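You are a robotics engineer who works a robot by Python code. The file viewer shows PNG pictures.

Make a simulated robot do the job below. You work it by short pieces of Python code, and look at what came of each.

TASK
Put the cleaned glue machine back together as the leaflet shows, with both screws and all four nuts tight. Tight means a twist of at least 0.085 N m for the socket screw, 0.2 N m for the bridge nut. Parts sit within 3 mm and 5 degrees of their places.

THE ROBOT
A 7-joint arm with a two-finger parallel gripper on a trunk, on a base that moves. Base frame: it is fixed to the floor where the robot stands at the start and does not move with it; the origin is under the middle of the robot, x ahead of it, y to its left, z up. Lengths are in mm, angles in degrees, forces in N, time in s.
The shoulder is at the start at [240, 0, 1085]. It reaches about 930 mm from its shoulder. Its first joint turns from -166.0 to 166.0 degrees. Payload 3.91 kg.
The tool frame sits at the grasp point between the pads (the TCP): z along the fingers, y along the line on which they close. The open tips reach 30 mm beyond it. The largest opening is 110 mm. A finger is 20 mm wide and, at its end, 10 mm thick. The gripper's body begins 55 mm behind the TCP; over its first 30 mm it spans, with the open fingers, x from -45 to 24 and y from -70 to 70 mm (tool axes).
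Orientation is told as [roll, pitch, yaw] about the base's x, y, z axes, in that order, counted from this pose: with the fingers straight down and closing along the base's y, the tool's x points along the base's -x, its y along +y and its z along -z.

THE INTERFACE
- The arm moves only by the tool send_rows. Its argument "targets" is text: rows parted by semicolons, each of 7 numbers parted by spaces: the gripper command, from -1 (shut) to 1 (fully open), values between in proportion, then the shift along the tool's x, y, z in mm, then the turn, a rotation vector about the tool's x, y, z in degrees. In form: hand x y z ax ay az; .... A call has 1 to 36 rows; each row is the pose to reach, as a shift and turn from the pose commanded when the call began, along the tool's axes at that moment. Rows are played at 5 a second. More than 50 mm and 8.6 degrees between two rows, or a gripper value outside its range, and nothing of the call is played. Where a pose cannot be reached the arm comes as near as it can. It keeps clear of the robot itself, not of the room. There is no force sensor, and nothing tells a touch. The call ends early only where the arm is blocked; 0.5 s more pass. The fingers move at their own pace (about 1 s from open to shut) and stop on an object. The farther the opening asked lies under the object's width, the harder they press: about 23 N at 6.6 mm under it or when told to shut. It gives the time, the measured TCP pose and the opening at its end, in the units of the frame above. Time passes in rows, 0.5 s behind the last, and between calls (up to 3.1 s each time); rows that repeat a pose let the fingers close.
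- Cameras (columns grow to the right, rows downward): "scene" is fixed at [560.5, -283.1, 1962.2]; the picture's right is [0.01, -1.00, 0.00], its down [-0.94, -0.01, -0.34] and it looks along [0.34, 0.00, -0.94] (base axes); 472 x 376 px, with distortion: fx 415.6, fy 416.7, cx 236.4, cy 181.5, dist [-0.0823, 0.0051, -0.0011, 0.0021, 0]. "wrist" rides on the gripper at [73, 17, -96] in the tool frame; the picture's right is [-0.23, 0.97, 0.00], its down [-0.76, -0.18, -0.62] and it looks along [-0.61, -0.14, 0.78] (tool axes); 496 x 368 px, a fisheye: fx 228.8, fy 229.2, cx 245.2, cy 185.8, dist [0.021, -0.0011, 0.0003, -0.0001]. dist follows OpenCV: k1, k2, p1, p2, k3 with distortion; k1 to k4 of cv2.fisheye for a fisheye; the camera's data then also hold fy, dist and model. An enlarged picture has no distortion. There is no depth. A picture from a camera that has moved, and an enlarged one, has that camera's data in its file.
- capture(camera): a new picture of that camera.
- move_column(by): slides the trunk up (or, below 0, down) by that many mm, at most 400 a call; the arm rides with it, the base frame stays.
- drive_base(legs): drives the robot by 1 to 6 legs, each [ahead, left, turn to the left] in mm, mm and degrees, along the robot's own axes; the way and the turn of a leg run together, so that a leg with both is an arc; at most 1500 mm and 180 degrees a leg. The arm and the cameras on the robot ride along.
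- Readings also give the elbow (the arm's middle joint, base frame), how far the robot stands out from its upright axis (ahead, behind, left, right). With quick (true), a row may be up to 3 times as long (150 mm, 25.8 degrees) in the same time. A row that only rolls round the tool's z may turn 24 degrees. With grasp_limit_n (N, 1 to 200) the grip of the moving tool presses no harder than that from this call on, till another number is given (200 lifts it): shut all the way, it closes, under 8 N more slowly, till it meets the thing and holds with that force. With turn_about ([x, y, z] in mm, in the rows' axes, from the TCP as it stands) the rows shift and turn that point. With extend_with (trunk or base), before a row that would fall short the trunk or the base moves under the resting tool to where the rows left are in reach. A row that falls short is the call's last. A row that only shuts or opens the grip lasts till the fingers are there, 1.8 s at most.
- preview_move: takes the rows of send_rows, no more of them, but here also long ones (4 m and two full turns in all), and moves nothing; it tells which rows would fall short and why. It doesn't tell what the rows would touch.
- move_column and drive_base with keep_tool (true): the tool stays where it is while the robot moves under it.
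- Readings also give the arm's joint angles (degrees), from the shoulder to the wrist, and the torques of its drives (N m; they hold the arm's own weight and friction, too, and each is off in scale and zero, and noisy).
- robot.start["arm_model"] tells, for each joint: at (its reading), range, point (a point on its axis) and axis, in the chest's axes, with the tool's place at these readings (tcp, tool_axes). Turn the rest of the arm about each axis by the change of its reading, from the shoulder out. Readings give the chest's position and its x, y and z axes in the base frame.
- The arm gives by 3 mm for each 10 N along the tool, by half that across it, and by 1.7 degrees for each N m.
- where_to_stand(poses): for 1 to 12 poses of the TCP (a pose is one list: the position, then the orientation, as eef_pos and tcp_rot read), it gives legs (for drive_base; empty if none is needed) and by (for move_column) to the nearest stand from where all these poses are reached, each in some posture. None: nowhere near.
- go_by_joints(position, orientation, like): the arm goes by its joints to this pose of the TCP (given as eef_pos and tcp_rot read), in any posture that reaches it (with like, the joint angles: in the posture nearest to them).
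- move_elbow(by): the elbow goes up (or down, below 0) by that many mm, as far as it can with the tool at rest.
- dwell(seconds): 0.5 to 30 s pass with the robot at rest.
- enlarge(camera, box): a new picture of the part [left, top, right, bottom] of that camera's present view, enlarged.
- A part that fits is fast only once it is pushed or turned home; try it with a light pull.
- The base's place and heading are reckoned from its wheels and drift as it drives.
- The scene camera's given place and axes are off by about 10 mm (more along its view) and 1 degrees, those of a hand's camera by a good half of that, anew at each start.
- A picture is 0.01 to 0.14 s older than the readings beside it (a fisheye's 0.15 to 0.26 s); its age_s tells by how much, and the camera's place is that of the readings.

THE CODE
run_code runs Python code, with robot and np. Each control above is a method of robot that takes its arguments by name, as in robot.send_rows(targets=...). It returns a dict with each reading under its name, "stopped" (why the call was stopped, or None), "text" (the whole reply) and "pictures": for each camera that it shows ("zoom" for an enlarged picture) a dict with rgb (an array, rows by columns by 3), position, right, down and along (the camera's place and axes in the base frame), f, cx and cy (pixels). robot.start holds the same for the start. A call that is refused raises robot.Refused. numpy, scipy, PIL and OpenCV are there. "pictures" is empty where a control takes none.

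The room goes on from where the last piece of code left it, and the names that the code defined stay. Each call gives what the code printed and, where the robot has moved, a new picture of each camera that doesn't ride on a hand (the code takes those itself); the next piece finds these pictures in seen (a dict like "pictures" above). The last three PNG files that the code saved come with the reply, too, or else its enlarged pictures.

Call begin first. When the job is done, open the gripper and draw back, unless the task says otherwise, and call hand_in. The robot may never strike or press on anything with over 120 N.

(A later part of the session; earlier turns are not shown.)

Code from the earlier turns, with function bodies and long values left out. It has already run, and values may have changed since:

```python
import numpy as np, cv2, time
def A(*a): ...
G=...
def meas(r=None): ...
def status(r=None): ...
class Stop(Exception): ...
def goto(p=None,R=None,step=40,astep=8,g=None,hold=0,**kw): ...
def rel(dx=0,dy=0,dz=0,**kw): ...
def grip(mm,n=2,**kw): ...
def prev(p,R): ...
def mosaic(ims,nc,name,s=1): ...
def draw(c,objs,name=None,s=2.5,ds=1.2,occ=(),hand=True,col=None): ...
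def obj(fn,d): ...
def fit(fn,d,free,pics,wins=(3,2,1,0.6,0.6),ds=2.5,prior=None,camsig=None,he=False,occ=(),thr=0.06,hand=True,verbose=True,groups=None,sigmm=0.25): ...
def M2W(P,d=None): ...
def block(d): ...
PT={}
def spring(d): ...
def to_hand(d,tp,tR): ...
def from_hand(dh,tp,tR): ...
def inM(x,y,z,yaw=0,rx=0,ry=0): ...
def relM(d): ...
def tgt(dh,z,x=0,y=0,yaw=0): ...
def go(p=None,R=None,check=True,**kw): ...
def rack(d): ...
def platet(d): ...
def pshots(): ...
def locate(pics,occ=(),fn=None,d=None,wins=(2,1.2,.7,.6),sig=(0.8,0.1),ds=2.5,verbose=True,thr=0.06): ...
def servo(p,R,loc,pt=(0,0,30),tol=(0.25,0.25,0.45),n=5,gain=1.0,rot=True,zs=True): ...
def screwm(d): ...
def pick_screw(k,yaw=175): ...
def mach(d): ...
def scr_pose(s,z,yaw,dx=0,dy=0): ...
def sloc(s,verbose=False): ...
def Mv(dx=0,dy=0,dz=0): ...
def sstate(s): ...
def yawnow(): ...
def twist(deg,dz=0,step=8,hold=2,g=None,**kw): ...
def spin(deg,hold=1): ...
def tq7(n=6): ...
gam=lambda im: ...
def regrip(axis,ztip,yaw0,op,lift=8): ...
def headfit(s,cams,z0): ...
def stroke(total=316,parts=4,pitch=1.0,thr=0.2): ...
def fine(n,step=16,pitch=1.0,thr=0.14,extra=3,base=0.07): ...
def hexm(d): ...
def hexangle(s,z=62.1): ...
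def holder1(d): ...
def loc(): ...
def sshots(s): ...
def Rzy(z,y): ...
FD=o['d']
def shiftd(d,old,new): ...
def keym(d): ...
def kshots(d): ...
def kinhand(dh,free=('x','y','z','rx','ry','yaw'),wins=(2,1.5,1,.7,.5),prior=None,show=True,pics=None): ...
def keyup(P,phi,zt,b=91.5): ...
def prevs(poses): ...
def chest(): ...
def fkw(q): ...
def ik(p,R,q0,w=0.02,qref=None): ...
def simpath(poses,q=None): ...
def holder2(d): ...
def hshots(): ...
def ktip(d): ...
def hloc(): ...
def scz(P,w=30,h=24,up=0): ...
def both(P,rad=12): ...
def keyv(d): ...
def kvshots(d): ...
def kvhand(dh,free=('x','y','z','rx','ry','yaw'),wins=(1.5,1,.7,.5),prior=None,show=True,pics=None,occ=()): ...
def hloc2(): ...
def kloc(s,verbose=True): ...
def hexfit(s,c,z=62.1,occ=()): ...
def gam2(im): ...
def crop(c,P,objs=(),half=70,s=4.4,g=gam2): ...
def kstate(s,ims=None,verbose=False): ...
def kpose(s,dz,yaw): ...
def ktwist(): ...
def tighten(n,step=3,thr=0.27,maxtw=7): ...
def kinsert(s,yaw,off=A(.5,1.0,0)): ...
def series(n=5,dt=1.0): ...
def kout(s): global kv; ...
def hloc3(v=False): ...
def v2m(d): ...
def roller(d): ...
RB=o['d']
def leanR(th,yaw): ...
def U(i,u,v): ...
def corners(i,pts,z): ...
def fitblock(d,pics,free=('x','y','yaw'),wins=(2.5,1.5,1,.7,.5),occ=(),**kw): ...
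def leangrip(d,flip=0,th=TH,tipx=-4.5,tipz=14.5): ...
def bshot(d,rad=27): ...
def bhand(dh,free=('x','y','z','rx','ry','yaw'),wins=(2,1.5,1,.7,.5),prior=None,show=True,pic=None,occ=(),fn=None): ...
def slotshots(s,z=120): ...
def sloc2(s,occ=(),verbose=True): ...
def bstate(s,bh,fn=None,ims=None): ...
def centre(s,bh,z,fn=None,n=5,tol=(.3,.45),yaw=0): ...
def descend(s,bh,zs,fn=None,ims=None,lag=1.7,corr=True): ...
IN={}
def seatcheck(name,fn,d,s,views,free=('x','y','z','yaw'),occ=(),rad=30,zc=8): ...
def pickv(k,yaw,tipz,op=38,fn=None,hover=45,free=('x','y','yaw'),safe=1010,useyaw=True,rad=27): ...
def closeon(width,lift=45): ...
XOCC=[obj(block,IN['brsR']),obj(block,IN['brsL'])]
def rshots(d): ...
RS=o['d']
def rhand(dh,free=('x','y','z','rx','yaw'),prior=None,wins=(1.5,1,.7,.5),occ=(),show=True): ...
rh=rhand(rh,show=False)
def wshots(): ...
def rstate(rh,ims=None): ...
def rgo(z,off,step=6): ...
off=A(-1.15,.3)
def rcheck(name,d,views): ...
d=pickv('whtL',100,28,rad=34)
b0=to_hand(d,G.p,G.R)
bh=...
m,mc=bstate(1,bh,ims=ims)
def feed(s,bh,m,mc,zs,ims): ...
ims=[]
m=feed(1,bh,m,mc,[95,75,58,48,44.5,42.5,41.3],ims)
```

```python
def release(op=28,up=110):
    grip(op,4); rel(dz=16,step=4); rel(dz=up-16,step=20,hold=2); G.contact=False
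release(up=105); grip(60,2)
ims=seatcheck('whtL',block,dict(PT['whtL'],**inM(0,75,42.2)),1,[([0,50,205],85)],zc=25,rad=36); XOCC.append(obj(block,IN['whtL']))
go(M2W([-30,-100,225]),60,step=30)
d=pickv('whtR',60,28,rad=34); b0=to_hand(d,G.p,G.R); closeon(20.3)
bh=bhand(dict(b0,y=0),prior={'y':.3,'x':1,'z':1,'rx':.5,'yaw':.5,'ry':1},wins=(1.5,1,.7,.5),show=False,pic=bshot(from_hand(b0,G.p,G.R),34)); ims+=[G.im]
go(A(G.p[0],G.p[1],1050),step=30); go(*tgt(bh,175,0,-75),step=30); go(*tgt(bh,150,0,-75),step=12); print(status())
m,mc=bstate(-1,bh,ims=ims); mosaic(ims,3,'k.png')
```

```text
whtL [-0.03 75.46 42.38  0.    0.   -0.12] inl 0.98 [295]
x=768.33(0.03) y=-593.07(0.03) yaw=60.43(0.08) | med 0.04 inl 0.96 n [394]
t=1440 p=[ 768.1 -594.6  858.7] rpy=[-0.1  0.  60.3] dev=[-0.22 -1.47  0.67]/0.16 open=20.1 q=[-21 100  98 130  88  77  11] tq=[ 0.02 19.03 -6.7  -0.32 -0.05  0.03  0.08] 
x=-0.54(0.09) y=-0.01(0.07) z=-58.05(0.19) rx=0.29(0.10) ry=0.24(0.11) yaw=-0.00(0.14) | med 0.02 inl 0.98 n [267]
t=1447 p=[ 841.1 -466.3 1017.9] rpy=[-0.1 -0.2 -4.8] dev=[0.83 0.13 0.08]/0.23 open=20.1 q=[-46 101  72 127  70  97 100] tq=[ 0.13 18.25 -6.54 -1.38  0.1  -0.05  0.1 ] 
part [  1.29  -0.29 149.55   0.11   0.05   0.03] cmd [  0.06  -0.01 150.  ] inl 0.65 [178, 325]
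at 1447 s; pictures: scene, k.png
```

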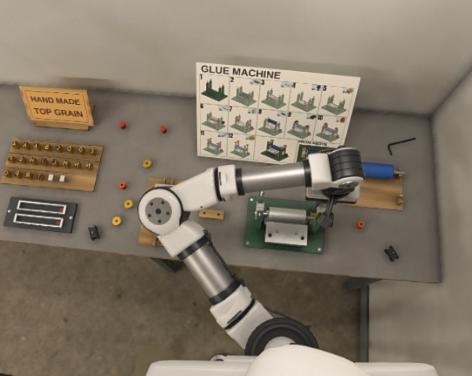

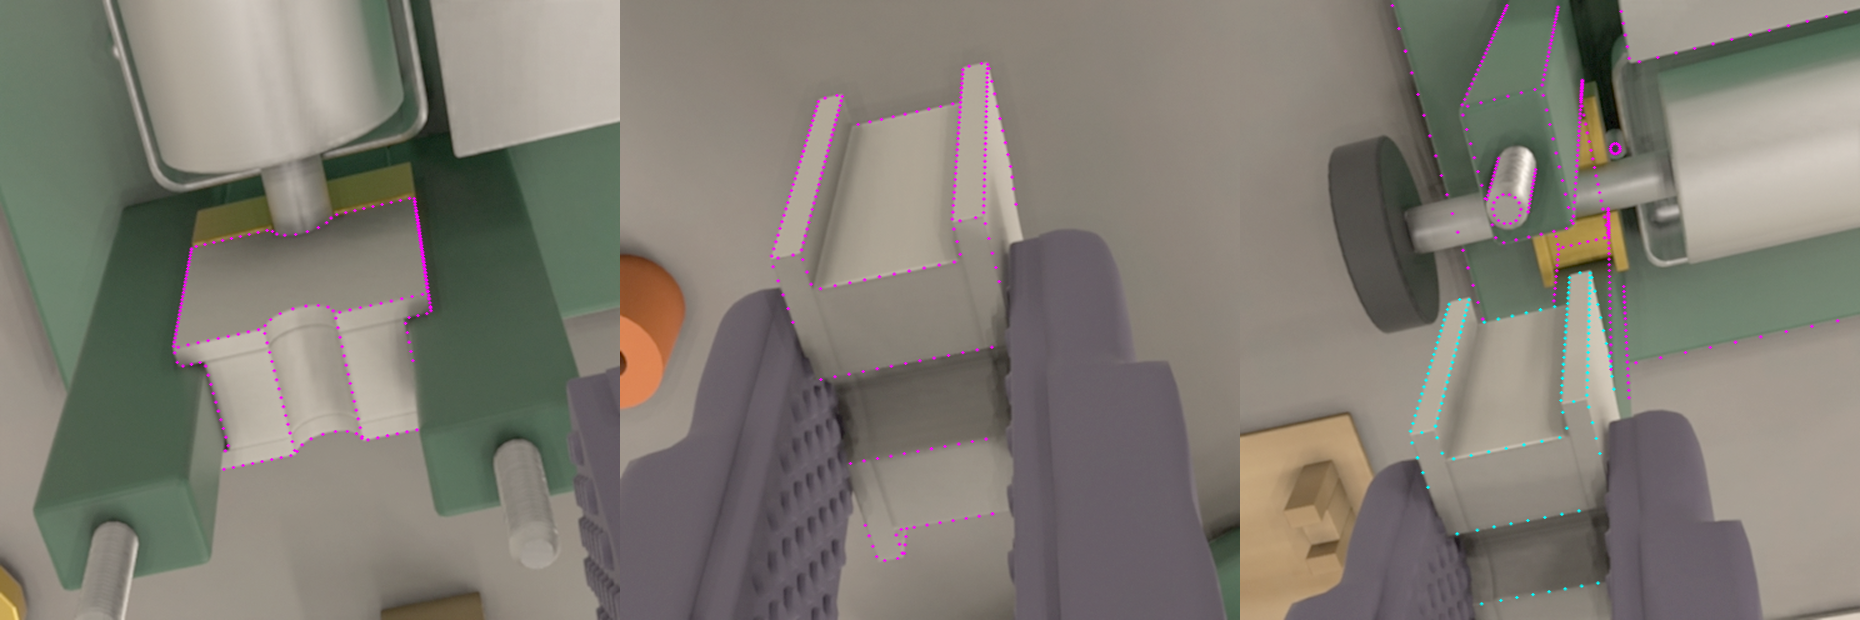

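```python
ims=[]; m=feed(-1,bh,m,mc,[95,75,58,48,44.5,42.3,41.0],ims); print(status())
if m[2]>43.3: mosaic(ims[-1:],1,'k.png'); raise Stop('not seated')
release(up=105); grip(60,2)
ims=seatcheck('whtR',block,dict(PT['whtR'],**inM(0,-75,42.2)),-1,[([0,-75,205],85)],zc=25,rad=36); XOCC.append(obj(block,IN['whtR']))
mosaic(ims,1,'k.png')
```

```text
part [ -0.21  -0.53 122.31   0.1    0.05   0.03] cmd [ -0.98   0.22 123.  ] inl 0.70 [161, 304]
part [  0.07  -0.52 122.33   0.1    0.02   0.03] cmd [ -0.82   0.62 123.  ] inl 0.69 [159, 301]
part [  0.01   0.5  123.13   0.11   0.05   0.04] cmd [ -0.87   1.01 122.98] inl 0.71 [160, 306]
part [  0.03   0.48 123.07   0.11   0.06   0.04] cmd [ -0.88   0.63 122.57] inl 0.71 [167, 306]
part [  0.11  -0.53 122.09   0.11   0.04   0.04] cmd [ -0.91   0.27 122.18] inl 0.70 [159, 303]
part [  0.11  -0.51 122.09   0.11   0.03   0.04] cmd [ -0.99   0.67 122.29] inl 0.69 [157, 300]
part [ -0.02   0.49 120.38   0.11   0.03   0.04] cmd [ -0.99   0.67 120.09] inl 0.68 [160, 292]
part [ -0.14   0.33 118.23   0.1   -0.04   0.04] cmd [ -0.99   0.67 118.09] inl 0.71 [163, 300]
part [ -0.1    0.25 114.95   0.1   -0.27   0.03] cmd [ -0.99   0.67 115.59] inl 0.74 [165, 291]
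part [ -0.06   0.2  110.64   0.1    0.02   0.03] cmd [ -0.99   0.67 110.59] inl 0.75 [160, 285]
part [-0.03  0.11 95.22  0.09  0.05  0.06] cmd [-0.99  0.67 95.  ] inl 0.76 [166, 276]
part [ 0.    0.15 75.85  0.03 -0.2   0.05] cmd [-0.99  0.67 75.  ] inl 0.82 [162, 271]
part [ 0.08  0.41 58.07  0.02 -0.19  0.05] cmd [-0.99  0.67 58.  ] inl 0.80 [149, 257]
part [ 0.05  0.31 48.26  0.09 -0.11  0.12] cmd [-0.99  0.67 48.  ] inl 0.77 [144, 253]
part [ 0.04  0.35 45.22 -0.03 -0.13  0.05] cmd [-0.99  0.67 44.5 ] inl 0.77 [138, 258]
part [ 0.01  0.42 42.56  0.08 -0.08  0.13] cmd [-0.99  0.67 42.3 ] inl 0.77 [140, 253]
part [-0.05  0.4  42.47  0.08  0.05  0.08] cmd [-0.99  0.67 41.  ] inl 0.74 [144, 257]
t=1468 p=[ 840.1 -466.6  910.1] rpy=[-0.3 -0.2 -4.8] dev=[ 0.81 -0.94  1.28]/0.13 open=20.1 q=[-46  94  86 132  84  90  99] tq=[ 0.4  17.73 -5.29 -0.7  -0.23  0.05  0.04] 
whtR [ -0.19 -74.62  42.46   0.     0.     0.12] inl 0.96 [288]
at 1477 s; pictures: scene, k.png
```

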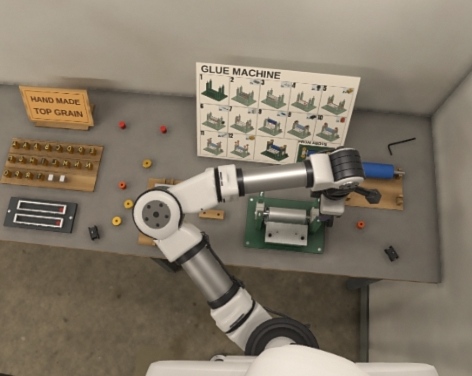

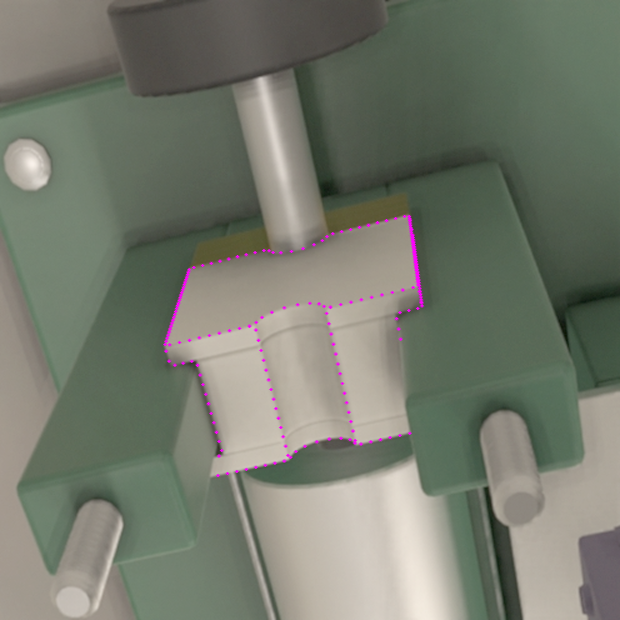

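```python
go(M2W([0,-100,230]),40,step=30); go([RB['x']-10,RB['y'],1000],-5,step=30); grip(110,3)
go([RB['x'],RB['y'],900],RB['yaw'],step=25); print(status())
pics=rshots(RB); o=fit(roller,RB,['x','y','yaw'],pics,wins=(2.5,1.5,1,.7),ds=1.5); RB=o['d']
go([RB['x'],RB['y'],RB['z']+8.5+30],RB['yaw'],step=7); print(status())
rh=rhand(to_hand(RB,G.p,G.R),('x','y','z'),show=False)
if not(-39.5<rh['z']<-35.8 and abs(rh['y'])<2 and abs(rh['x'])<2): raise Stop('adjust')
G.contact=True; grip(104,3); grip(0,5); print(status())
rel(dz=10,step=1.5,hold=2); print(status()); rh=rhand(dict(rh,y=0),show=False); G.r=robot.dwell(seconds=3); rh2=rhand(rh)
```

```text
t=1484 p=[ 990.9 -654.3  900.5] rpy=[-0.1 -0.1 -5.1] dev=[ 0.26 -0.02  0.44]/0.21 open=109.6 q=[-10  92  89  85  88  91 110] tq=[-0.24 27.52 -7.98 -0.42 -0.04 -0.02  0.04] 
x=990.99(0.04) y=-654.69(0.07) yaw=-4.83(0.04) | med 0.14 inl 0.90 n [183, 169]
t=1486 p=[ 990.6 -655.9  866.4] rpy=[-0.1 -0.1 -5.1] dev=[-0.38 -1.17 -0.49]/0.30 open=109.6 q=[-10  91  91  85  89  89 110] tq=[ 0.03 28.65 -7.98 -0.17 -0.03  0.01  0.1 ] 
x=-1.18(0.05) y=0.16(0.04) z=-37.36(0.08) | med 0.09 inl 0.82 n [148, 125]
t=1489 p=[ 990.6 -655.7  866.5] rpy=[-0.3  0.  -5. ] dev=[-0.38 -0.97 -0.39]/0.34 open=99.7 q=[-10  91  91  85  89  89 110] tq=[-0.26 27.33 -7.82 -0.12  0.03 -0.09  0.12] 
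t=1491 p=[ 990.5 -655.5  877.6] rpy=[-0.3  0.  -5. ] dev=[-0.48 -0.77  0.71]/0.34 open=99.7 q=[-10  91  90  85  89  90 110] tq=[-0.04 29.42 -8.83 -0.49  0.02  0.05  0.05] 
x=-1.25(0.05) y=-0.10(0.06) z=-37.38(0.10) rx=0.18(0.13) yaw=0.02(0.07) | med 0.08 inl 0.86 n [136, 110]
x=-1.24(0.06) y=-0.08(0.06) z=-37.34(0.11) rx=0.23(0.13) yaw=0.07(0.08) | med 0.08 inl 0.87 n [136, 108]
at 1494 s; pictures: scene, k.png
```

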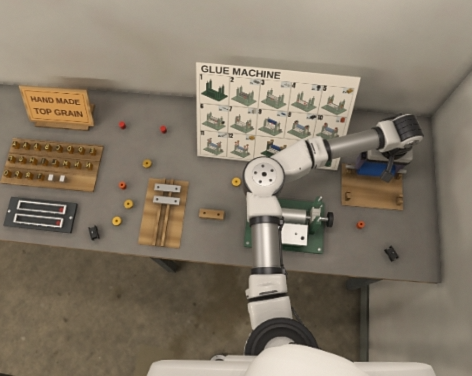

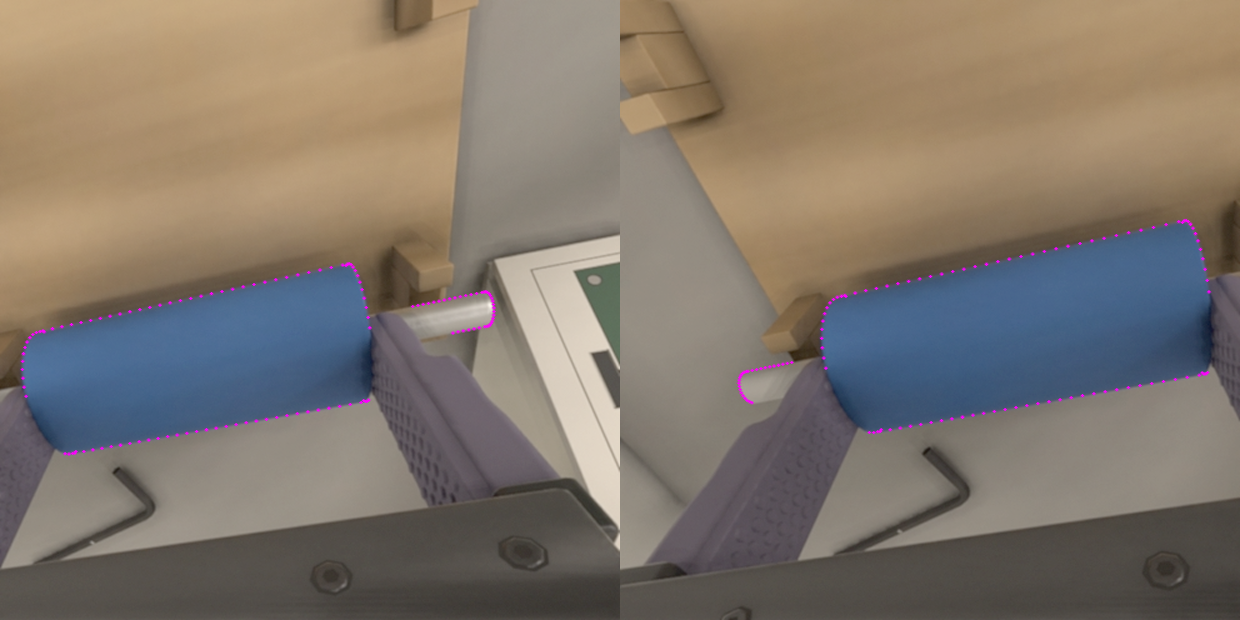

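```python
rel(dz=20,step=5); goto(A(G.p[0]-10,G.p[1],1038),step=14,hold=1)
goto(*tgt(rh,190),step=18,hold=2); print(status())
offs=[]; off=A(-.6,.4)
for z in (160,130,105,93):
    rgo(z,off); ims=[]; m,mc=rstate(rh,ims); offs.append((m-np.r_[mc[:3],0,0,0])[:3]); off=-np.mean(offs,0)[:2]
    if m[2]-mc[2]>2: raise Stop('blocked')
print(off,status()); G.contact=True
for z in (89,86.5,84.5,83,82):
    rgo(z,off,step=1.3); ims=[]; m,mc=rstate(rh,ims)
    if m[2]-mc[2]>1.1: break
mosaic(ims,2,'k.png',1.5)
```

```text
t=1501 p=[ 846.9 -393.8 1036.9] rpy=[-0.3  0.  -5. ] dev=[-0.7  -1.95 -0.25]/0.13 open=99.7 q=[-58 103  68 127  66  99 112] tq=[ 0.56 19.51 -7.07 -2.37 -0.08  0.12 -0.02] 
part [  0.29   0.23 159.76   0.02  -0.12  -0.05] cmd [ -0.6   0.4 160. ] inl 0.71 [312, 306]
part [ -0.62   0.07 129.49   0.05  -0.1   -0.03] cmd [ -0.89   0.17 130.  ] inl 0.69 [304, 313]
part [ -0.     0.1  104.97  -0.    -0.11  -0.03] cmd [ -0.58   0.13 105.  ] inl 0.67 [298, 402]
part [ 0.55 -0.35 92.82  0.02 -0.18 -0.05] cmd [-0.58  0.1  93.  ] inl 0.69 [292, 396]
[-0.72  0.18] t=1508 p=[ 847.2 -392.4  940.5] rpy=[-0.3  0.  -5. ] dev=[ 0.17 -0.69  0.35]/0.13 open=99.7 q=[-59  97  81 133  78  92 111] tq=[-0.11 19.15 -7.51 -1.56 -0.08  0.01  0.03] 
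part [-0.01 -0.5  88.98  0.   -0.16 -0.04] cmd [-0.72  0.18 89.  ] inl 0.69 [299, 395]
part [ 0.08 -0.48 86.74  0.01 -0.17 -0.05] cmd [-0.72  0.18 86.5 ] inl 0.68 [298, 394]
part [ 0.29  0.61 84.23  0.02 -0.18 -0.04] cmd [-0.72  0.18 84.5 ] inl 0.68 [301, 396]
part [ 0.42 -0.29 83.43  0.03 -0.14 -0.03] cmd [-0.72  0.18 83.  ] inl 0.66 [295, 396]
part [ 0.45 -0.29 83.49  0.04 -0.21 -0.01] cmd [-0.72  0.18 82.  ] inl 0.66 [296, 397]
at 1514 s; pictures: scene, k.png
```

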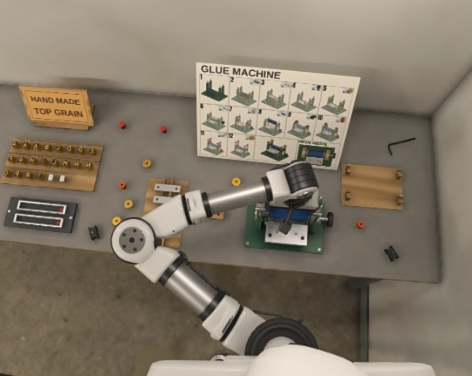

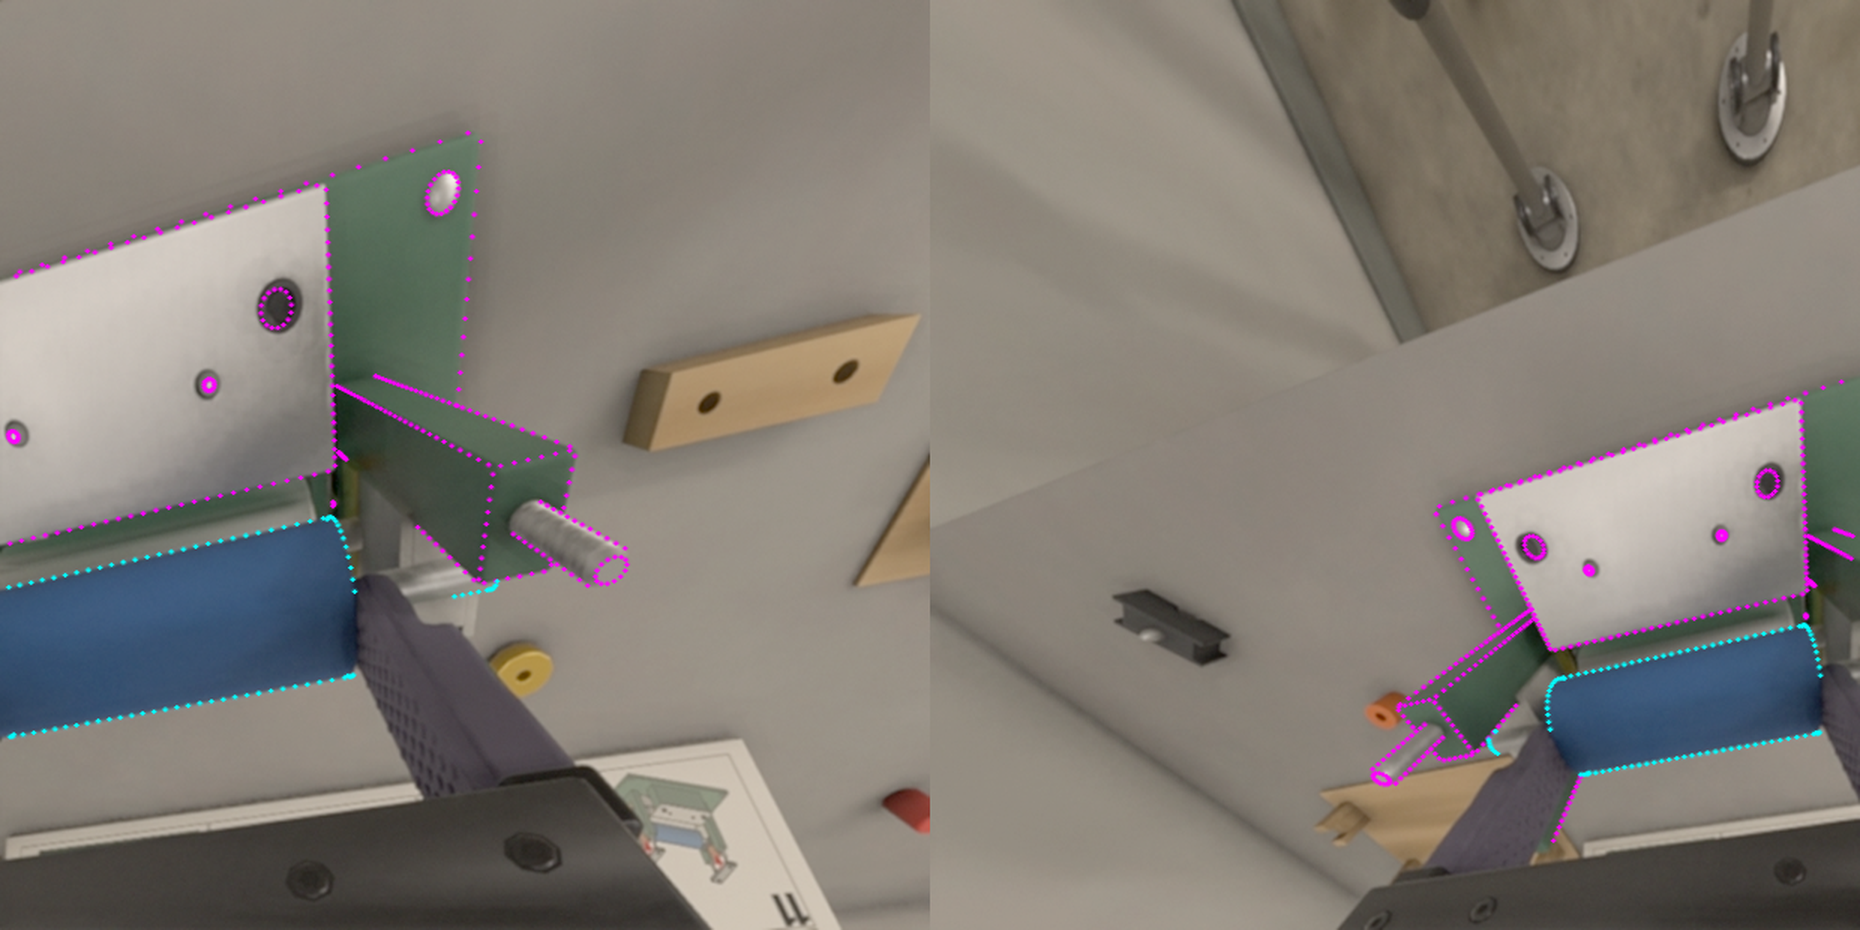

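```python
grip(107,5); rel(dz=18,step=4); rel(dz=70,step=18,hold=3); G.contact=False
ims=rcheck('blue',dict(RB,**inM(0,0,83.8)),[([0,0,205],85)]); XOCC.append(obj(roller,IN['blue']))
go(M2W([-30,-150,225]),30,step=30)
for k in ('blkL','blkR'): PT[k].update(z=800,h=16)
d=pickv('blkR',30,7.5); b0=to_hand(d,G.p,G.R); closeon(20.3)
bh=bhand(dict(b0,y=0),prior={'y':.3,'x':1,'z':1,'rx':.5,'yaw':.5,'ry':1},wins=(1.5,1,.7,.5),show=False); ims+=[G.im]
go(A(G.p[0],G.p[1],1030),step=30); go(*tgt(bh,175,0,-75),step=30); go(*tgt(bh,150,0,-75),step=12); print(status())
m,mc=bstate(-1,bh,ims=ims); mosaic(ims,2,'k.png')
```

```text
blue [ 0.25 -0.06 83.08 -0.39  0.    0.09] inl 0.67 [134, 261]
x=750.86(0.04) y=-685.90(0.03) yaw=28.62(0.11) | med 0.09 inl 0.98 n [291]
t=1533 p=[ 749.8 -686.1  835.1] rpy=[ 0.   0.1 28.5] dev=[-1.07 -0.22 -2.26]/0.16 open=20.4 q=[ -4  99 100 119  87  77  38] tq=[ 0.04 20.99 -7.15 -0.52 -0.04 -0.02  0.06] 
x=0.49(0.15) y=-0.16(0.08) z=-36.69(0.25) rx=-0.08(0.23) ry=-0.45(0.28) yaw=0.09(0.14) | med 0.07 inl 0.90 n [191]
t=1540 p=[ 840.2 -466.4  996.3] rpy=[ 0.   0.4 -5. ] dev=[ 0.5   0.15 -0.15]/0.09 open=20.4 q=[-46 102  73 127  70  96 101] tq=[ 0.12 17.87 -6.28 -1.73  0.04 -0.04  0.01] 
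part [  0.4   -0.46 150.15  -0.08  -0.04  -0.11] cmd [ -0.01   0.   149.99] inl 0.77 [144, 283]
at 1540 s; pictures: scene, k.png
```

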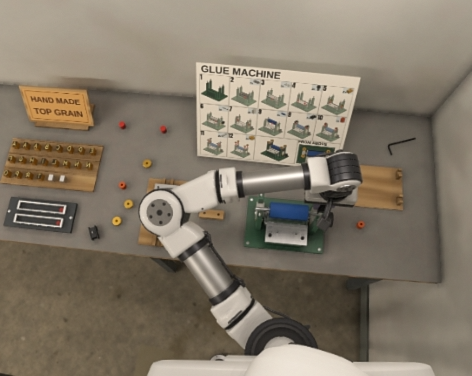

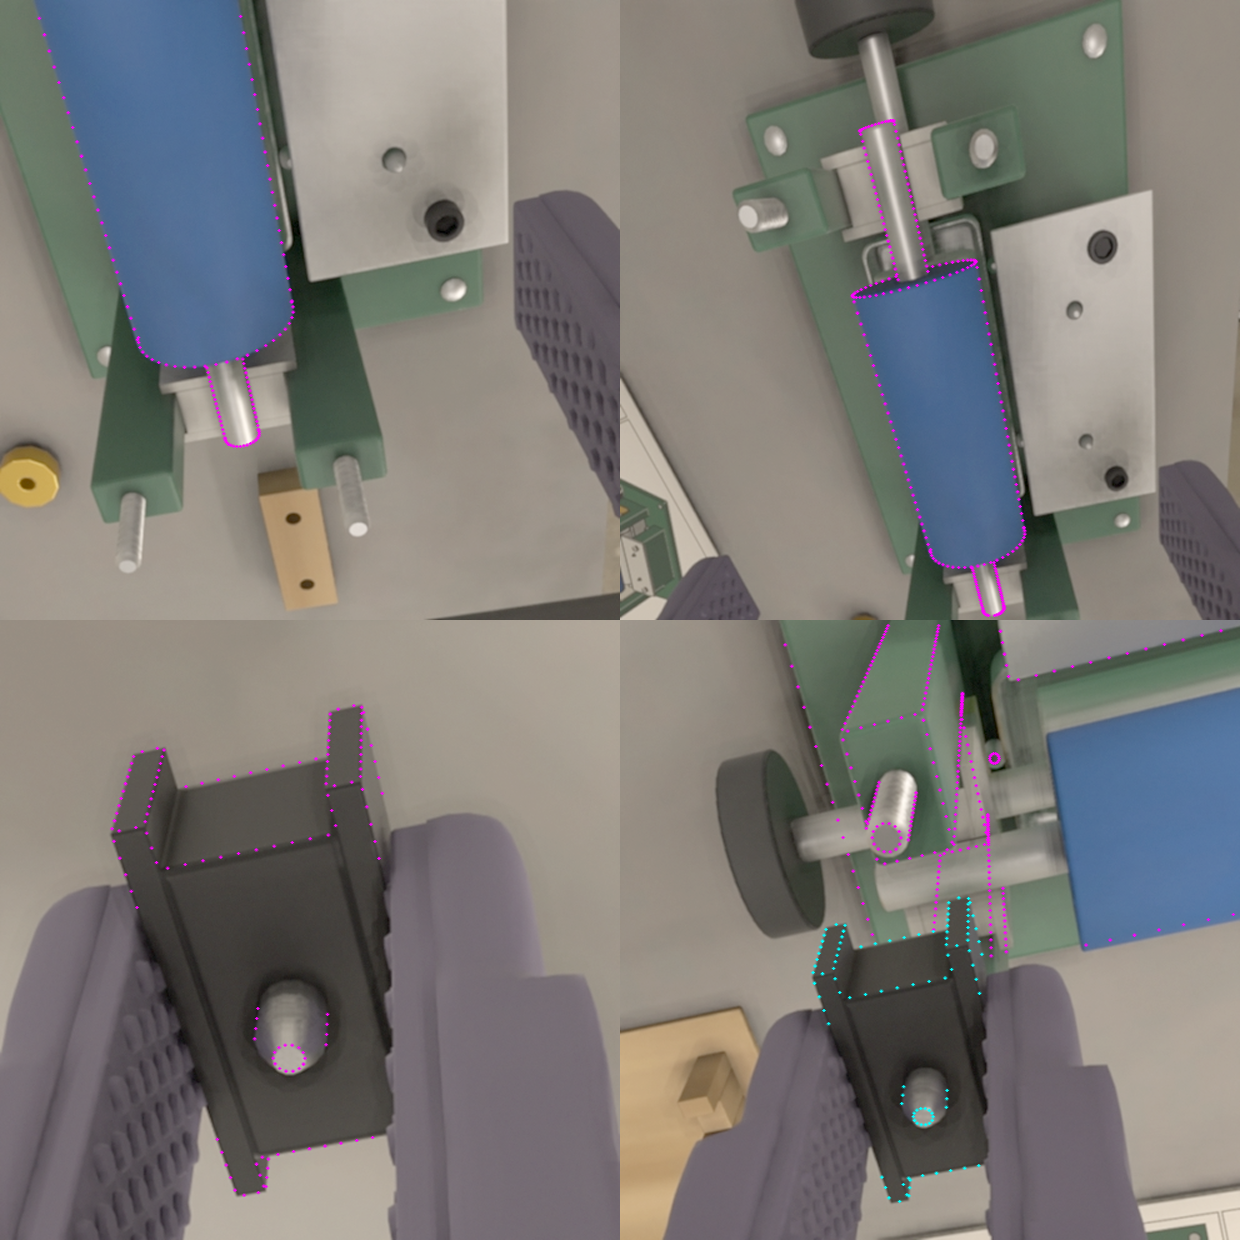

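```python
ims=[]; m=feed(-1,bh,m,mc,[100,91,87,84.3,83.0],ims); print(status())
if m[2]>85.3: mosaic(ims[-1:],1,'k.png'); raise Stop('not seated')
release(op=24.5,up=85); grip(60,2)
ims=seatcheck('blkR',block,dict(PT['blkR'],**inM(0,-75,84.2)),-1,[([0,-75,205],85)],zc=10,rad=30); XOCC.append(obj(block,IN['blkR']))
mosaic(ims,1,'k.png')
print(prev([PT['blkL']['x'],PT['blkL']['y'],837],20),prev([PT['sprL']['x'],PT['sprL']['y'],837],60),prev([PT['nutB']['x'],PT['nutB']['y'],832],60))
```

```text
part [ -0.83  -0.52 122.87  -0.1   -0.02  -0.09] cmd [ -0.33   0.37 123.  ] inl 0.78 [159, 268]
part [  0.93   0.79 122.77  -0.1   -0.07  -0.07] cmd [  0.29   0.76 122.71] inl 0.81 [163, 271]
part [ -0.07   0.66 122.71  -0.08  -0.05  -0.08] cmd [ -0.41   0.17 122.48] inl 0.79 [171, 274]
part [  0.05  -0.3  122.66  -0.1   -0.07  -0.07] cmd [ -0.36  -0.33 122.27] inl 0.77 [164, 272]
part [  0.21  -1.12 119.85  -0.09  -0.07  -0.07] cmd [ -0.36  -0.33 120.07] inl 0.77 [157, 264]
part [ -0.8   -0.14 119.32  -0.13   0.09   0.07] cmd [ -0.36  -0.33 118.07] inl 0.73 [162, 230]
part [  0.29  -0.43 115.71   0.09  -0.1    0.02] cmd [ -0.36  -0.33 115.57] inl 0.77 [160, 261]
part [ -0.    -0.43 110.69  -0.04  -0.13  -0.03] cmd [ -0.36  -0.33 110.57] inl 0.76 [162, 260]
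part [-0.05 -0.36 99.99 -0.13 -0.08 -0.07] cmd [ -0.36  -0.33 100.  ] inl 0.77 [142, 261]
part [-0.06 -0.35 90.75 -0.12 -0.09 -0.02] cmd [-0.36 -0.33 91.  ] inl 0.76 [154, 257]
part [ 0.04 -0.38 87.64 -0.11 -0.08 -0.04] cmd [-0.36 -0.33 87.  ] inl 0.74 [158, 256]
part [-0.14 -0.37 85.15 -0.13 -0.28 -0.05] cmd [-0.36 -0.33 84.3 ] inl 0.78 [155, 260]
part [-0.05 -0.35 83.82 -0.11 -0.14 -0.06] cmd [-0.36 -0.33 83.  ] inl 0.75 [152, 260]
t=1556 p=[ 838.5 -466.9  929.6] rpy=[-0.1  0.2 -5. ] dev=[-0.82 -0.05  0.14]/0.31 open=20.4 q=[-46  97  82 131  79  91 100] tq=[-0.3  18.58 -6.13 -0.84 -0.13  0.04  0.1 ] 
blkR [ -0.14 -75.02  84.06   0.     0.     0.12] inl 0.99 [200]
would fall short: row 1 (row 1: joint 7 at its end (1 is at the shoulder); short by 16.0 mm and 2.0 degrees; another posture of the arm reaches the last pose; with extend_with the robot looks for a place from which the rows are in reach) every row is in reach every row is in reach
at 1564 s; pictures: scene, k.png
```

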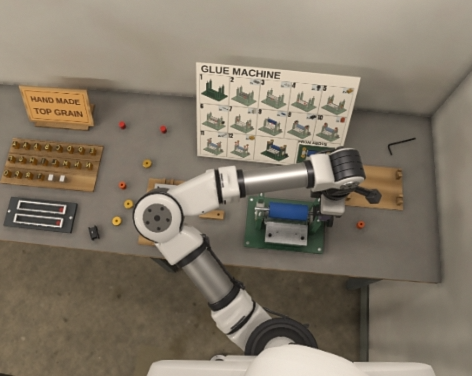

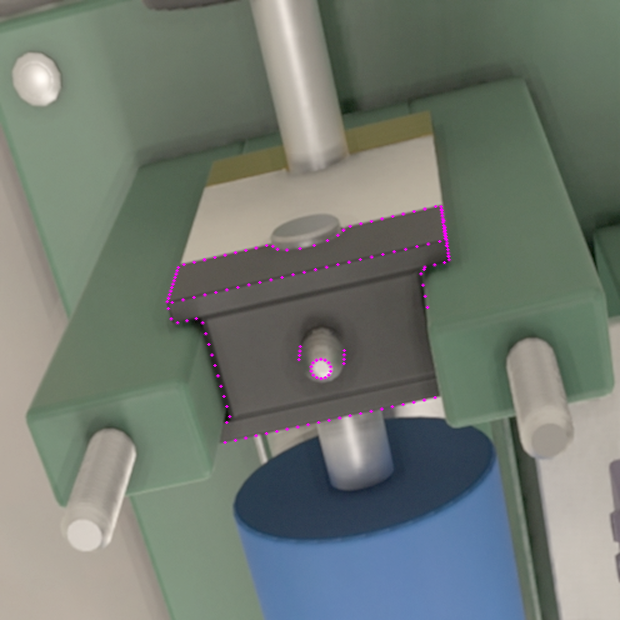

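```python
go(M2W([0,0,230]),110,step=30); go([830,-100,1020],160,step=35)
d=pickv('blkL',200,8.0); b0=to_hand(d,G.p,G.R); closeon(20.3); print(G.r['elbow'])
bh=bhand(dict(b0,y=0),prior={'y':.3,'x':1,'z':1,'rx':.5,'yaw':.5,'ry':1},wins=(1.5,1,.7,.5),show=False); ims=[G.im0,G.im]
go(A(G.p[0],G.p[1],1030),step=30); go([840,-150,1030],100,step=35); go(*tgt(bh,175,0,75),step=30); go(*tgt(bh,150,0,75),step=12); print(status())
m,mc=bstate(1,bh,ims=ims); mosaic(ims,3,'k.png')
```

```text
x=799.75(0.05) y=154.46(0.03) yaw=200.36(0.12) | med 0.09 inl 0.97 n [293]
t=1578 p=[800.2 154.2 837.8] rpy=[  -0.3   -0.2 -159.6] dev=[ 0.45 -0.26 -0.24]/0.35 open=19.8 q=[-102   90   94   85   90   86   -4] tq=[-0.32 27.81 -7.84 -0.32 -0.01 -0.02  0.03] 
[465.8, 16.7, 1084.1]
x=-0.59(0.13) y=-0.14(0.08) z=-37.19(0.24) rx=0.24(0.23) ry=0.55(0.27) yaw=0.45(0.14) | med 0.06 inl 0.93 n [189]
t=1591 p=[ 852.3 -317.1  997.5] rpy=[-0.2 -0.6 -5.3] dev=[-0.69 -0.16  0.52]/0.09 open=19.8 q=[-71 101  72 129  70  95 124] tq=[ 0.17 18.56 -6.39 -1.89  0.01  0.01  0.02] 
part [  0.98  -0.83 149.86  -0.04  -0.02   0.01] cmd [ -0.06   0.02 150.02] inl 0.71 [170, 386]
at 1591 s; pictures: scene, k.png
```

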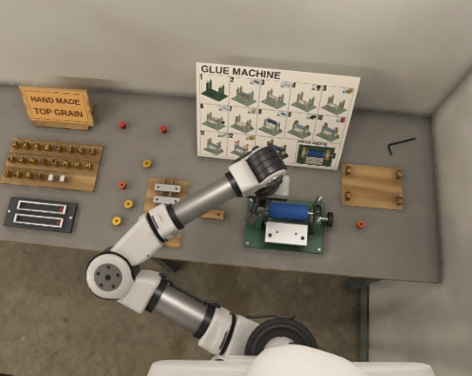

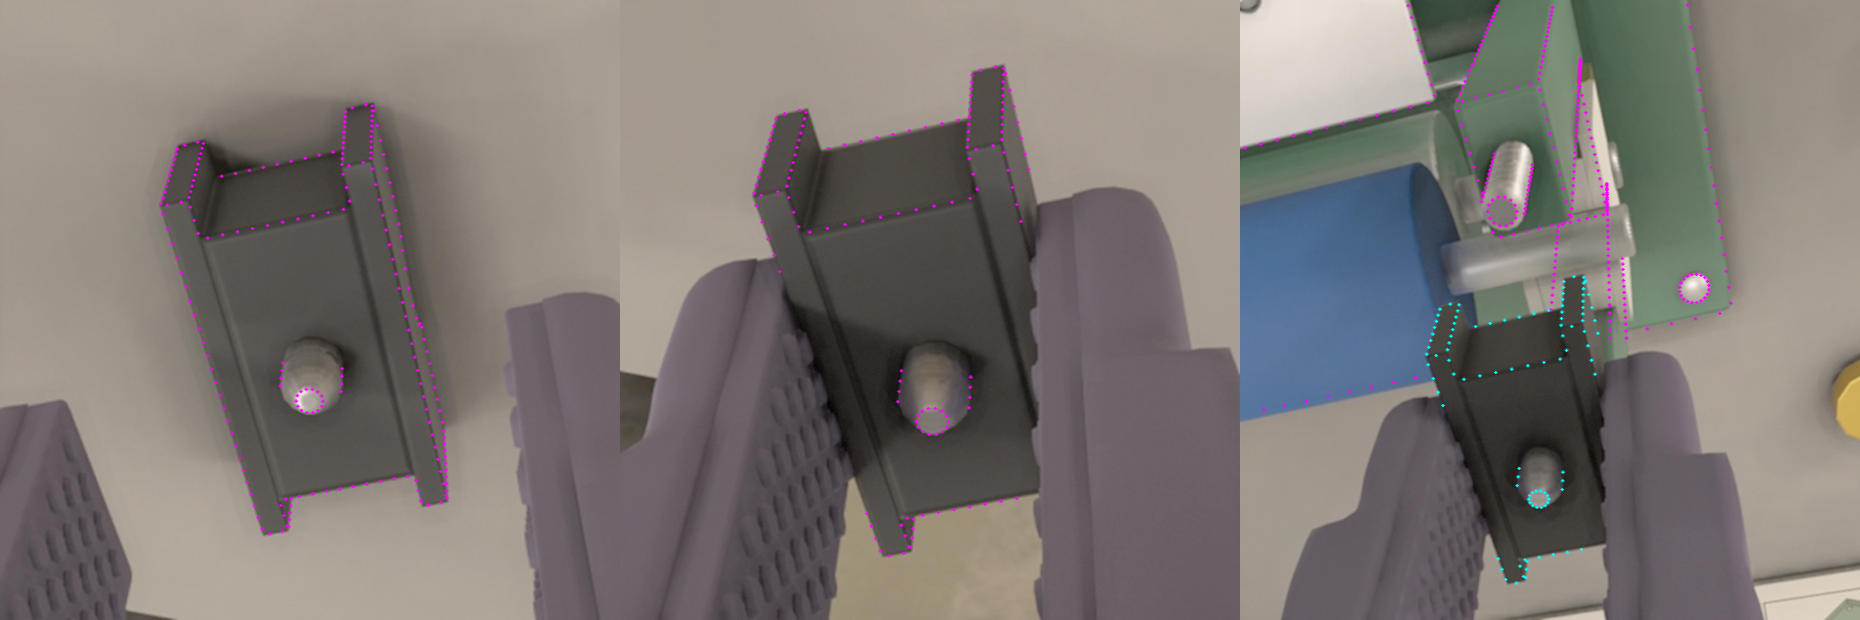

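```python
ims=[]; m=feed(1,bh,m,mc,[100,91,87,84.3,83.0],ims); print(status())
if m[2]>85.3: mosaic(ims[-1:],1,'k.png'); raise Stop('not seated')
release(op=24.5,up=85); grip(60,2)
ims=seatcheck('blkL',block,dict(PT['blkL'],**inM(0,75,84.2)),1,[([0,55,205],85)],zc=10,rad=30); XOCC.append(obj(block,IN['blkL']))
for k in ('sprL','sprR'): PT[k].update(z=800)
go([880,-100,1020],85,step=35)
d=pickv('sprL',85,6.5,op=34,fn=spring,free=('x','y'),useyaw=False,rad=20); b0=to_hand(d,G.p,G.R); closeon(17.7)
b0['yaw']=0
bh=bhand(dict(b0,y=0),('x','y','z','rx','ry'),prior={'y':.3,'x':1,'z':1,'rx':.5,'ry':1},wins=(1.5,1,.7,.5),show=False,fn=spring,pic=bshot(from_hand(b0,G.p,G.R),20)); ims+=[G.im0,G.im]
mosaic(ims,3,'k.png')
```

```text
part [  0.09  -0.71 123.67  -0.04  -0.01   0.05] cmd [ -0.83   0.68 123.  ] inl 0.76 [184, 405]
part [  0.08   0.37 122.62  -0.02   0.01   0.04] cmd [ -0.9    1.21 122.32] inl 0.76 [186, 407]
part [  0.05   0.44 120.05  -0.03  -0.04   0.06] cmd [ -0.9    1.21 120.12] inl 0.74 [179, 414]
part [  0.12   0.38 117.97  -0.05  -0.04   0.07] cmd [ -0.9    1.21 118.12] inl 0.71 [197, 410]
part [  0.1    0.37 115.44  -0.04  -0.04   0.06] cmd [ -0.9    1.21 115.62] inl 0.73 [188, 414]
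part [ -0.02   0.4  110.12  -0.25  -0.05   0.04] cmd [ -0.9    1.21 110.62] inl 0.73 [189, 413]
part [ -0.02   0.38 100.41  -0.23  -0.07   0.05] cmd [ -0.9    1.21 100.  ] inl 0.70 [186, 421]
part [ 0.01  0.35 90.94 -0.06 -0.04  0.07] cmd [-0.9   1.21 91.  ] inl 0.70 [182, 430]
part [ 0.01  0.23 86.79 -0.06 -0.01  0.05] cmd [-0.9   1.21 87.  ] inl 0.68 [172, 437]
part [ 0.04  0.33 84.14 -0.04 -0.02  0.06] cmd [-0.9   1.21 84.3 ] inl 0.69 [171, 441]
part [ 0.5   0.4  84.09 -0.03  0.11  0.08] cmd [-0.9   1.21 83.  ] inl 0.68 [172, 433]
t=1606 p=[ 853.9 -317.2  932. ] rpy=[-0.3 -0.5 -5.3] dev=[ 1.65 -1.51  2.03]/0.11 open=19.8 q=[-71  97  82 132  79  91 124] tq=[-0.05 18.13 -5.92 -1.55  0.28 -0.08  0.08] 
blkL [ 0.38 75.2  83.81  0.    0.   -0.2 ] inl 0.96 [214]
x=943.63(0.04) y=84.20(0.05) | med 0.02 inl 0.99 n [143]
t=1625 p=[944.   85.6 836. ] rpy=[ 0.   0.  84.9] dev=[ 0.28  1.36 -0.45]/0.09 open=16.6 q=[-82  89  93  75  90  87 102] tq=[ 0.2  29.68 -7.54 -0.35 -0.05 -0.03  0.08] 
x=-0.33(0.24) y=-0.21(0.13) z=-35.33(0.45) rx=0.01(0.31) ry=0.05(0.38) | med 0.03 inl 1.00 n [77]
at 1627 s; pictures: scene, k.png
```

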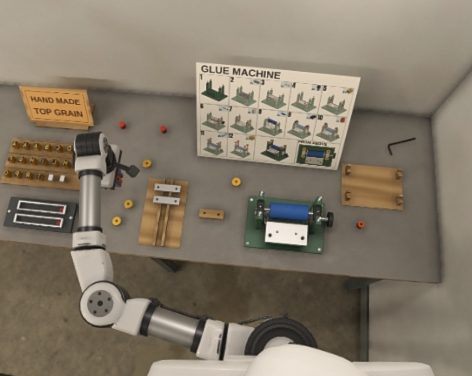

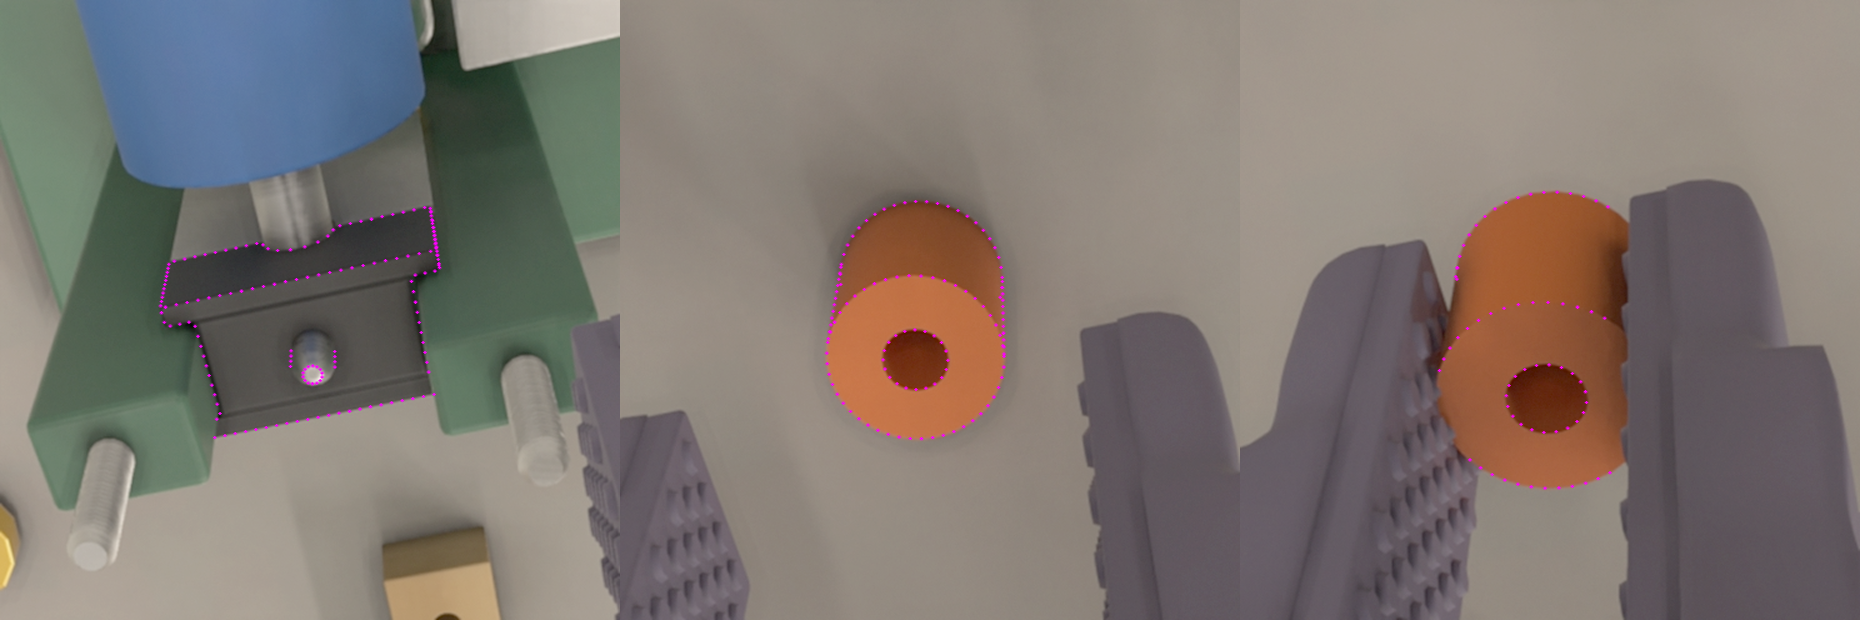

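```python
def place_spring(s,bh,blk):
    b=relM(IN[blk]); x0,y0=b[0],b[1]
    go(*tgt(bh,175,x0,y0),step=30); go(*tgt(bh,145,x0,y0),step=12); offs=[]; ims=[]
    m,mc=bstate(s,bh,spring); offs.append(m[:2]-mc[:2])
    for z in (125,112):
        off=-np.mean(offs,0); goto(*tgt(bh,z,x0+off[0],y0+off[1]),step=5,hold=3); m,mc=bstate(s,bh,spring); offs.append(m[:2]-mc[:2])
    G.contact=True; off=-np.mean(offs,0)
    for z in (108,105.5,103,101,99.6,98.6):
        goto(*tgt(bh,z,x0+off[0],y0+off[1]),step=1.2,hold=3); ims=[]; m,mc=bstate(s,bh,spring,ims)
        if m[2]-mc[2]>1.3: break
    return m,ims
go(A(G.p[0],G.p[1],1030),step=30); go([880,-150,1030],60,step=35)
m,ims=place_spring(1,bh,'blkL'); print(status())
if m[2]>101.2: mosaic(ims,1,'k.png'); raise Stop('not seated')
release(op=24,up=75); grip(60,2)
ims+=seatcheck('sprL',spring,dict(PT['sprL'],**inM(0,75,100)),1,[([0,55,205],85)],free=('x','y','z'),zc=10,rad=30); XOCC.append(obj(spring,IN['sprL']))
mosaic(ims,2,'k.png')
```

```text
part [  0.96  -0.45 144.18  -0.2   -0.08  -0.04] cmd [  0.39   0.22 144.97] inl 0.74 [175, 388]
part [  0.27   0.56 124.29  -0.24  -0.06  -0.03] cmd [ -0.19   0.87 125.  ] inl 0.76 [189, 405]
part [  0.38   0.64 111.16  -0.23  -0.07  -0.01] cmd [ -0.14   0.69 112.  ] inl 0.78 [197, 414]
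part [  0.32   0.27 107.48  -0.23  -0.07  -0.  ] cmd [ -0.14   0.54 108.  ] inl 0.74 [191, 415]
part [  0.37   0.3  105.51  -0.23  -0.07  -0.01] cmd [ -0.14   0.54 105.5 ] inl 0.75 [202, 422]
part [  0.48   0.4  102.47  -0.23  -0.06  -0.02] cmd [ -0.14   0.54 103.  ] inl 0.74 [180, 416]
part [  0.5    0.44 100.5   -0.24  -0.06  -0.01] cmd [ -0.14   0.54 101.  ] inl 0.74 [197, 427]
part [ 0.57 -0.26 99.72 -0.25 -0.05 -0.03] cmd [-0.14  0.54 99.6 ] inl 0.74 [193, 423]
part [ 0.56 -0.19 99.72 -0.24 -0.04 -0.03] cmd [-0.14  0.54 98.6 ] inl 0.72 [199, 426]
t=1645 p=[ 853.7 -316.7  944.3] rpy=[-0.3 -0.1 -4.9] dev=[ 0.69 -0.2   0.6 ]/0.29 open=16.6 q=[-71  98  79 132  77  92 124] tq=[-0.58 18.54 -5.84 -1.18  0.04  0.06  0.07] 
sprL [  0.31  74.9  100.24   0.     0.     0.  ] inl 0.99 [143]
at 1653 s; pictures: scene, k.png
```

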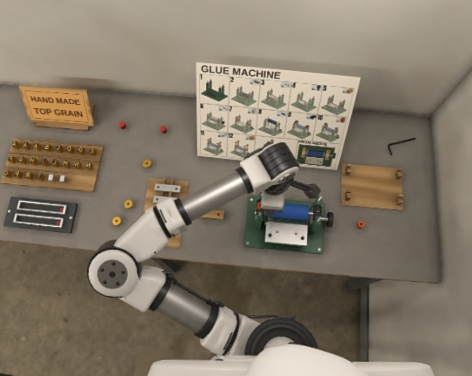

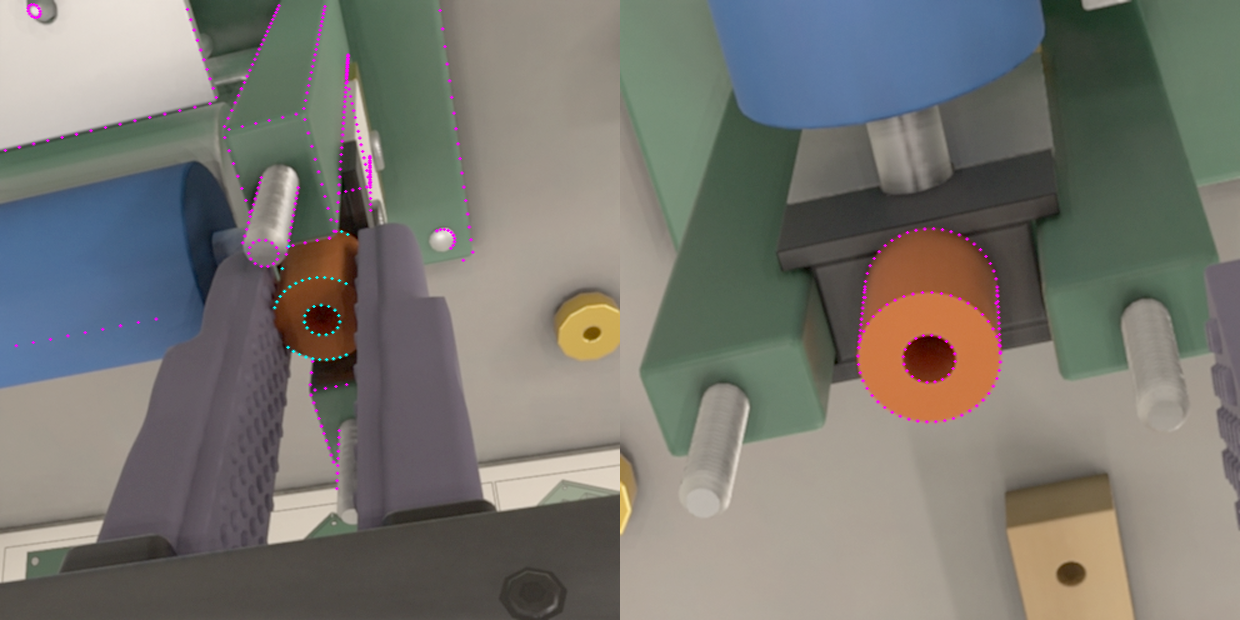

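```python
go(M2W([0,-50,230]),40,step=30)
d=pickv('sprR',-5,6.5,op=34,fn=spring,free=('x','y'),useyaw=False,rad=20); b0=to_hand(d,G.p,G.R); closeon(17.2); b0['yaw']=0
bh=bhand(dict(b0,y=0),('x','y','z','rx','ry'),prior={'y':.3,'x':1,'z':1,'rx':.5,'ry':1},wins=(1.5,1,.7,.5),show=False,fn=spring,pic=bshot(from_hand(b0,G.p,G.R),20)); im0=G.im
go(A(G.p[0],G.p[1],1030),step=30)
m,ims=place_spring(-1,bh,'blkR'); print(status())
if m[2]>101.2: mosaic(ims,1,'k.png'); raise Stop('not seated')
release(op=24,up=75); grip(60,2)
ims+=seatcheck('sprR',spring,dict(PT['sprR'],**inM(0,-75,100)),-1,[([0,-75,205],85)],free=('x','y','z'),zc=10,rad=30); XOCC.append(obj(spring,IN['sprR']))
mosaic([im0]+ims,3,'k.png')
```

```text
x=831.55(0.05) y=-605.40(0.04) | med 0.07 inl 0.99 n [142]
t=1664 p=[ 832.1 -606.7  837. ] rpy=[ 0.1  0.3 -4.7] dev=[ 0.61 -1.24  0.48]/0.43 open=15.6 q=[-21  93  96 119  90  83  86] tq=[ 0.06 21.15 -7.2   0.06 -0.01  0.01  0.09] 
x=-1.41(0.24) y=-0.19(0.14) z=-36.12(0.46) rx=0.01(0.32) ry=0.30(0.34) | med 0.04 inl 1.00 n [71]
part [  0.56  -1.99 144.68   0.03  -0.09  -0.01] cmd [ -0.15  -0.08 144.98] inl 0.76 [151, 286]
part [ -0.3    2.34 125.13   0.    -0.13  -0.04] cmd [ -0.85   1.89 125.  ] inl 0.79 [160, 270]
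part [  0.15   0.1  112.46   0.05  -0.13  -0.02] cmd [ -0.77   0.71 112.  ] inl 0.80 [156, 255]
part [  0.31   0.26 108.02   0.03  -0.17  -0.03] cmd [ -0.86   0.67 108.  ] inl 0.79 [153, 254]
part [ -0.44   0.24 105.96   0.04  -0.15  -0.03] cmd [ -0.86   0.67 105.5 ] inl 0.78 [161, 253]
part [ -0.26   0.21 103.74   0.06  -0.1   -0.02] cmd [ -0.86   0.67 103.  ] inl 0.77 [153, 251]
part [ -0.25   0.18 101.65   0.07  -0.08  -0.  ] cmd [ -0.86   0.67 101.  ] inl 0.75 [160, 251]
part [ -0.32   0.2  100.21   0.03  -0.14  -0.01] cmd [-0.86  0.67 99.6 ] inl 0.81 [157, 253]
part [-0.31  0.25 99.91  0.06 -0.16 -0.01] cmd [-0.86  0.67 98.6 ] inl 0.82 [155, 254]
t=1681 p=[ 840.1 -465.7  945.5] rpy=[ 0.  -0.3 -4.8] dev=[-0.24  0.15  1.  ]/0.13 open=15.6 q=[-46  99  80 130  77  92 100] tq=[ 0.18 18.54 -6.16 -0.74 -0.07  0.01  0.01] 
sprR [ -0.55 -74.83 100.76   0.     0.     0.  ] inl 0.99 [142]
at 1689 s; pictures: scene, k.png
```

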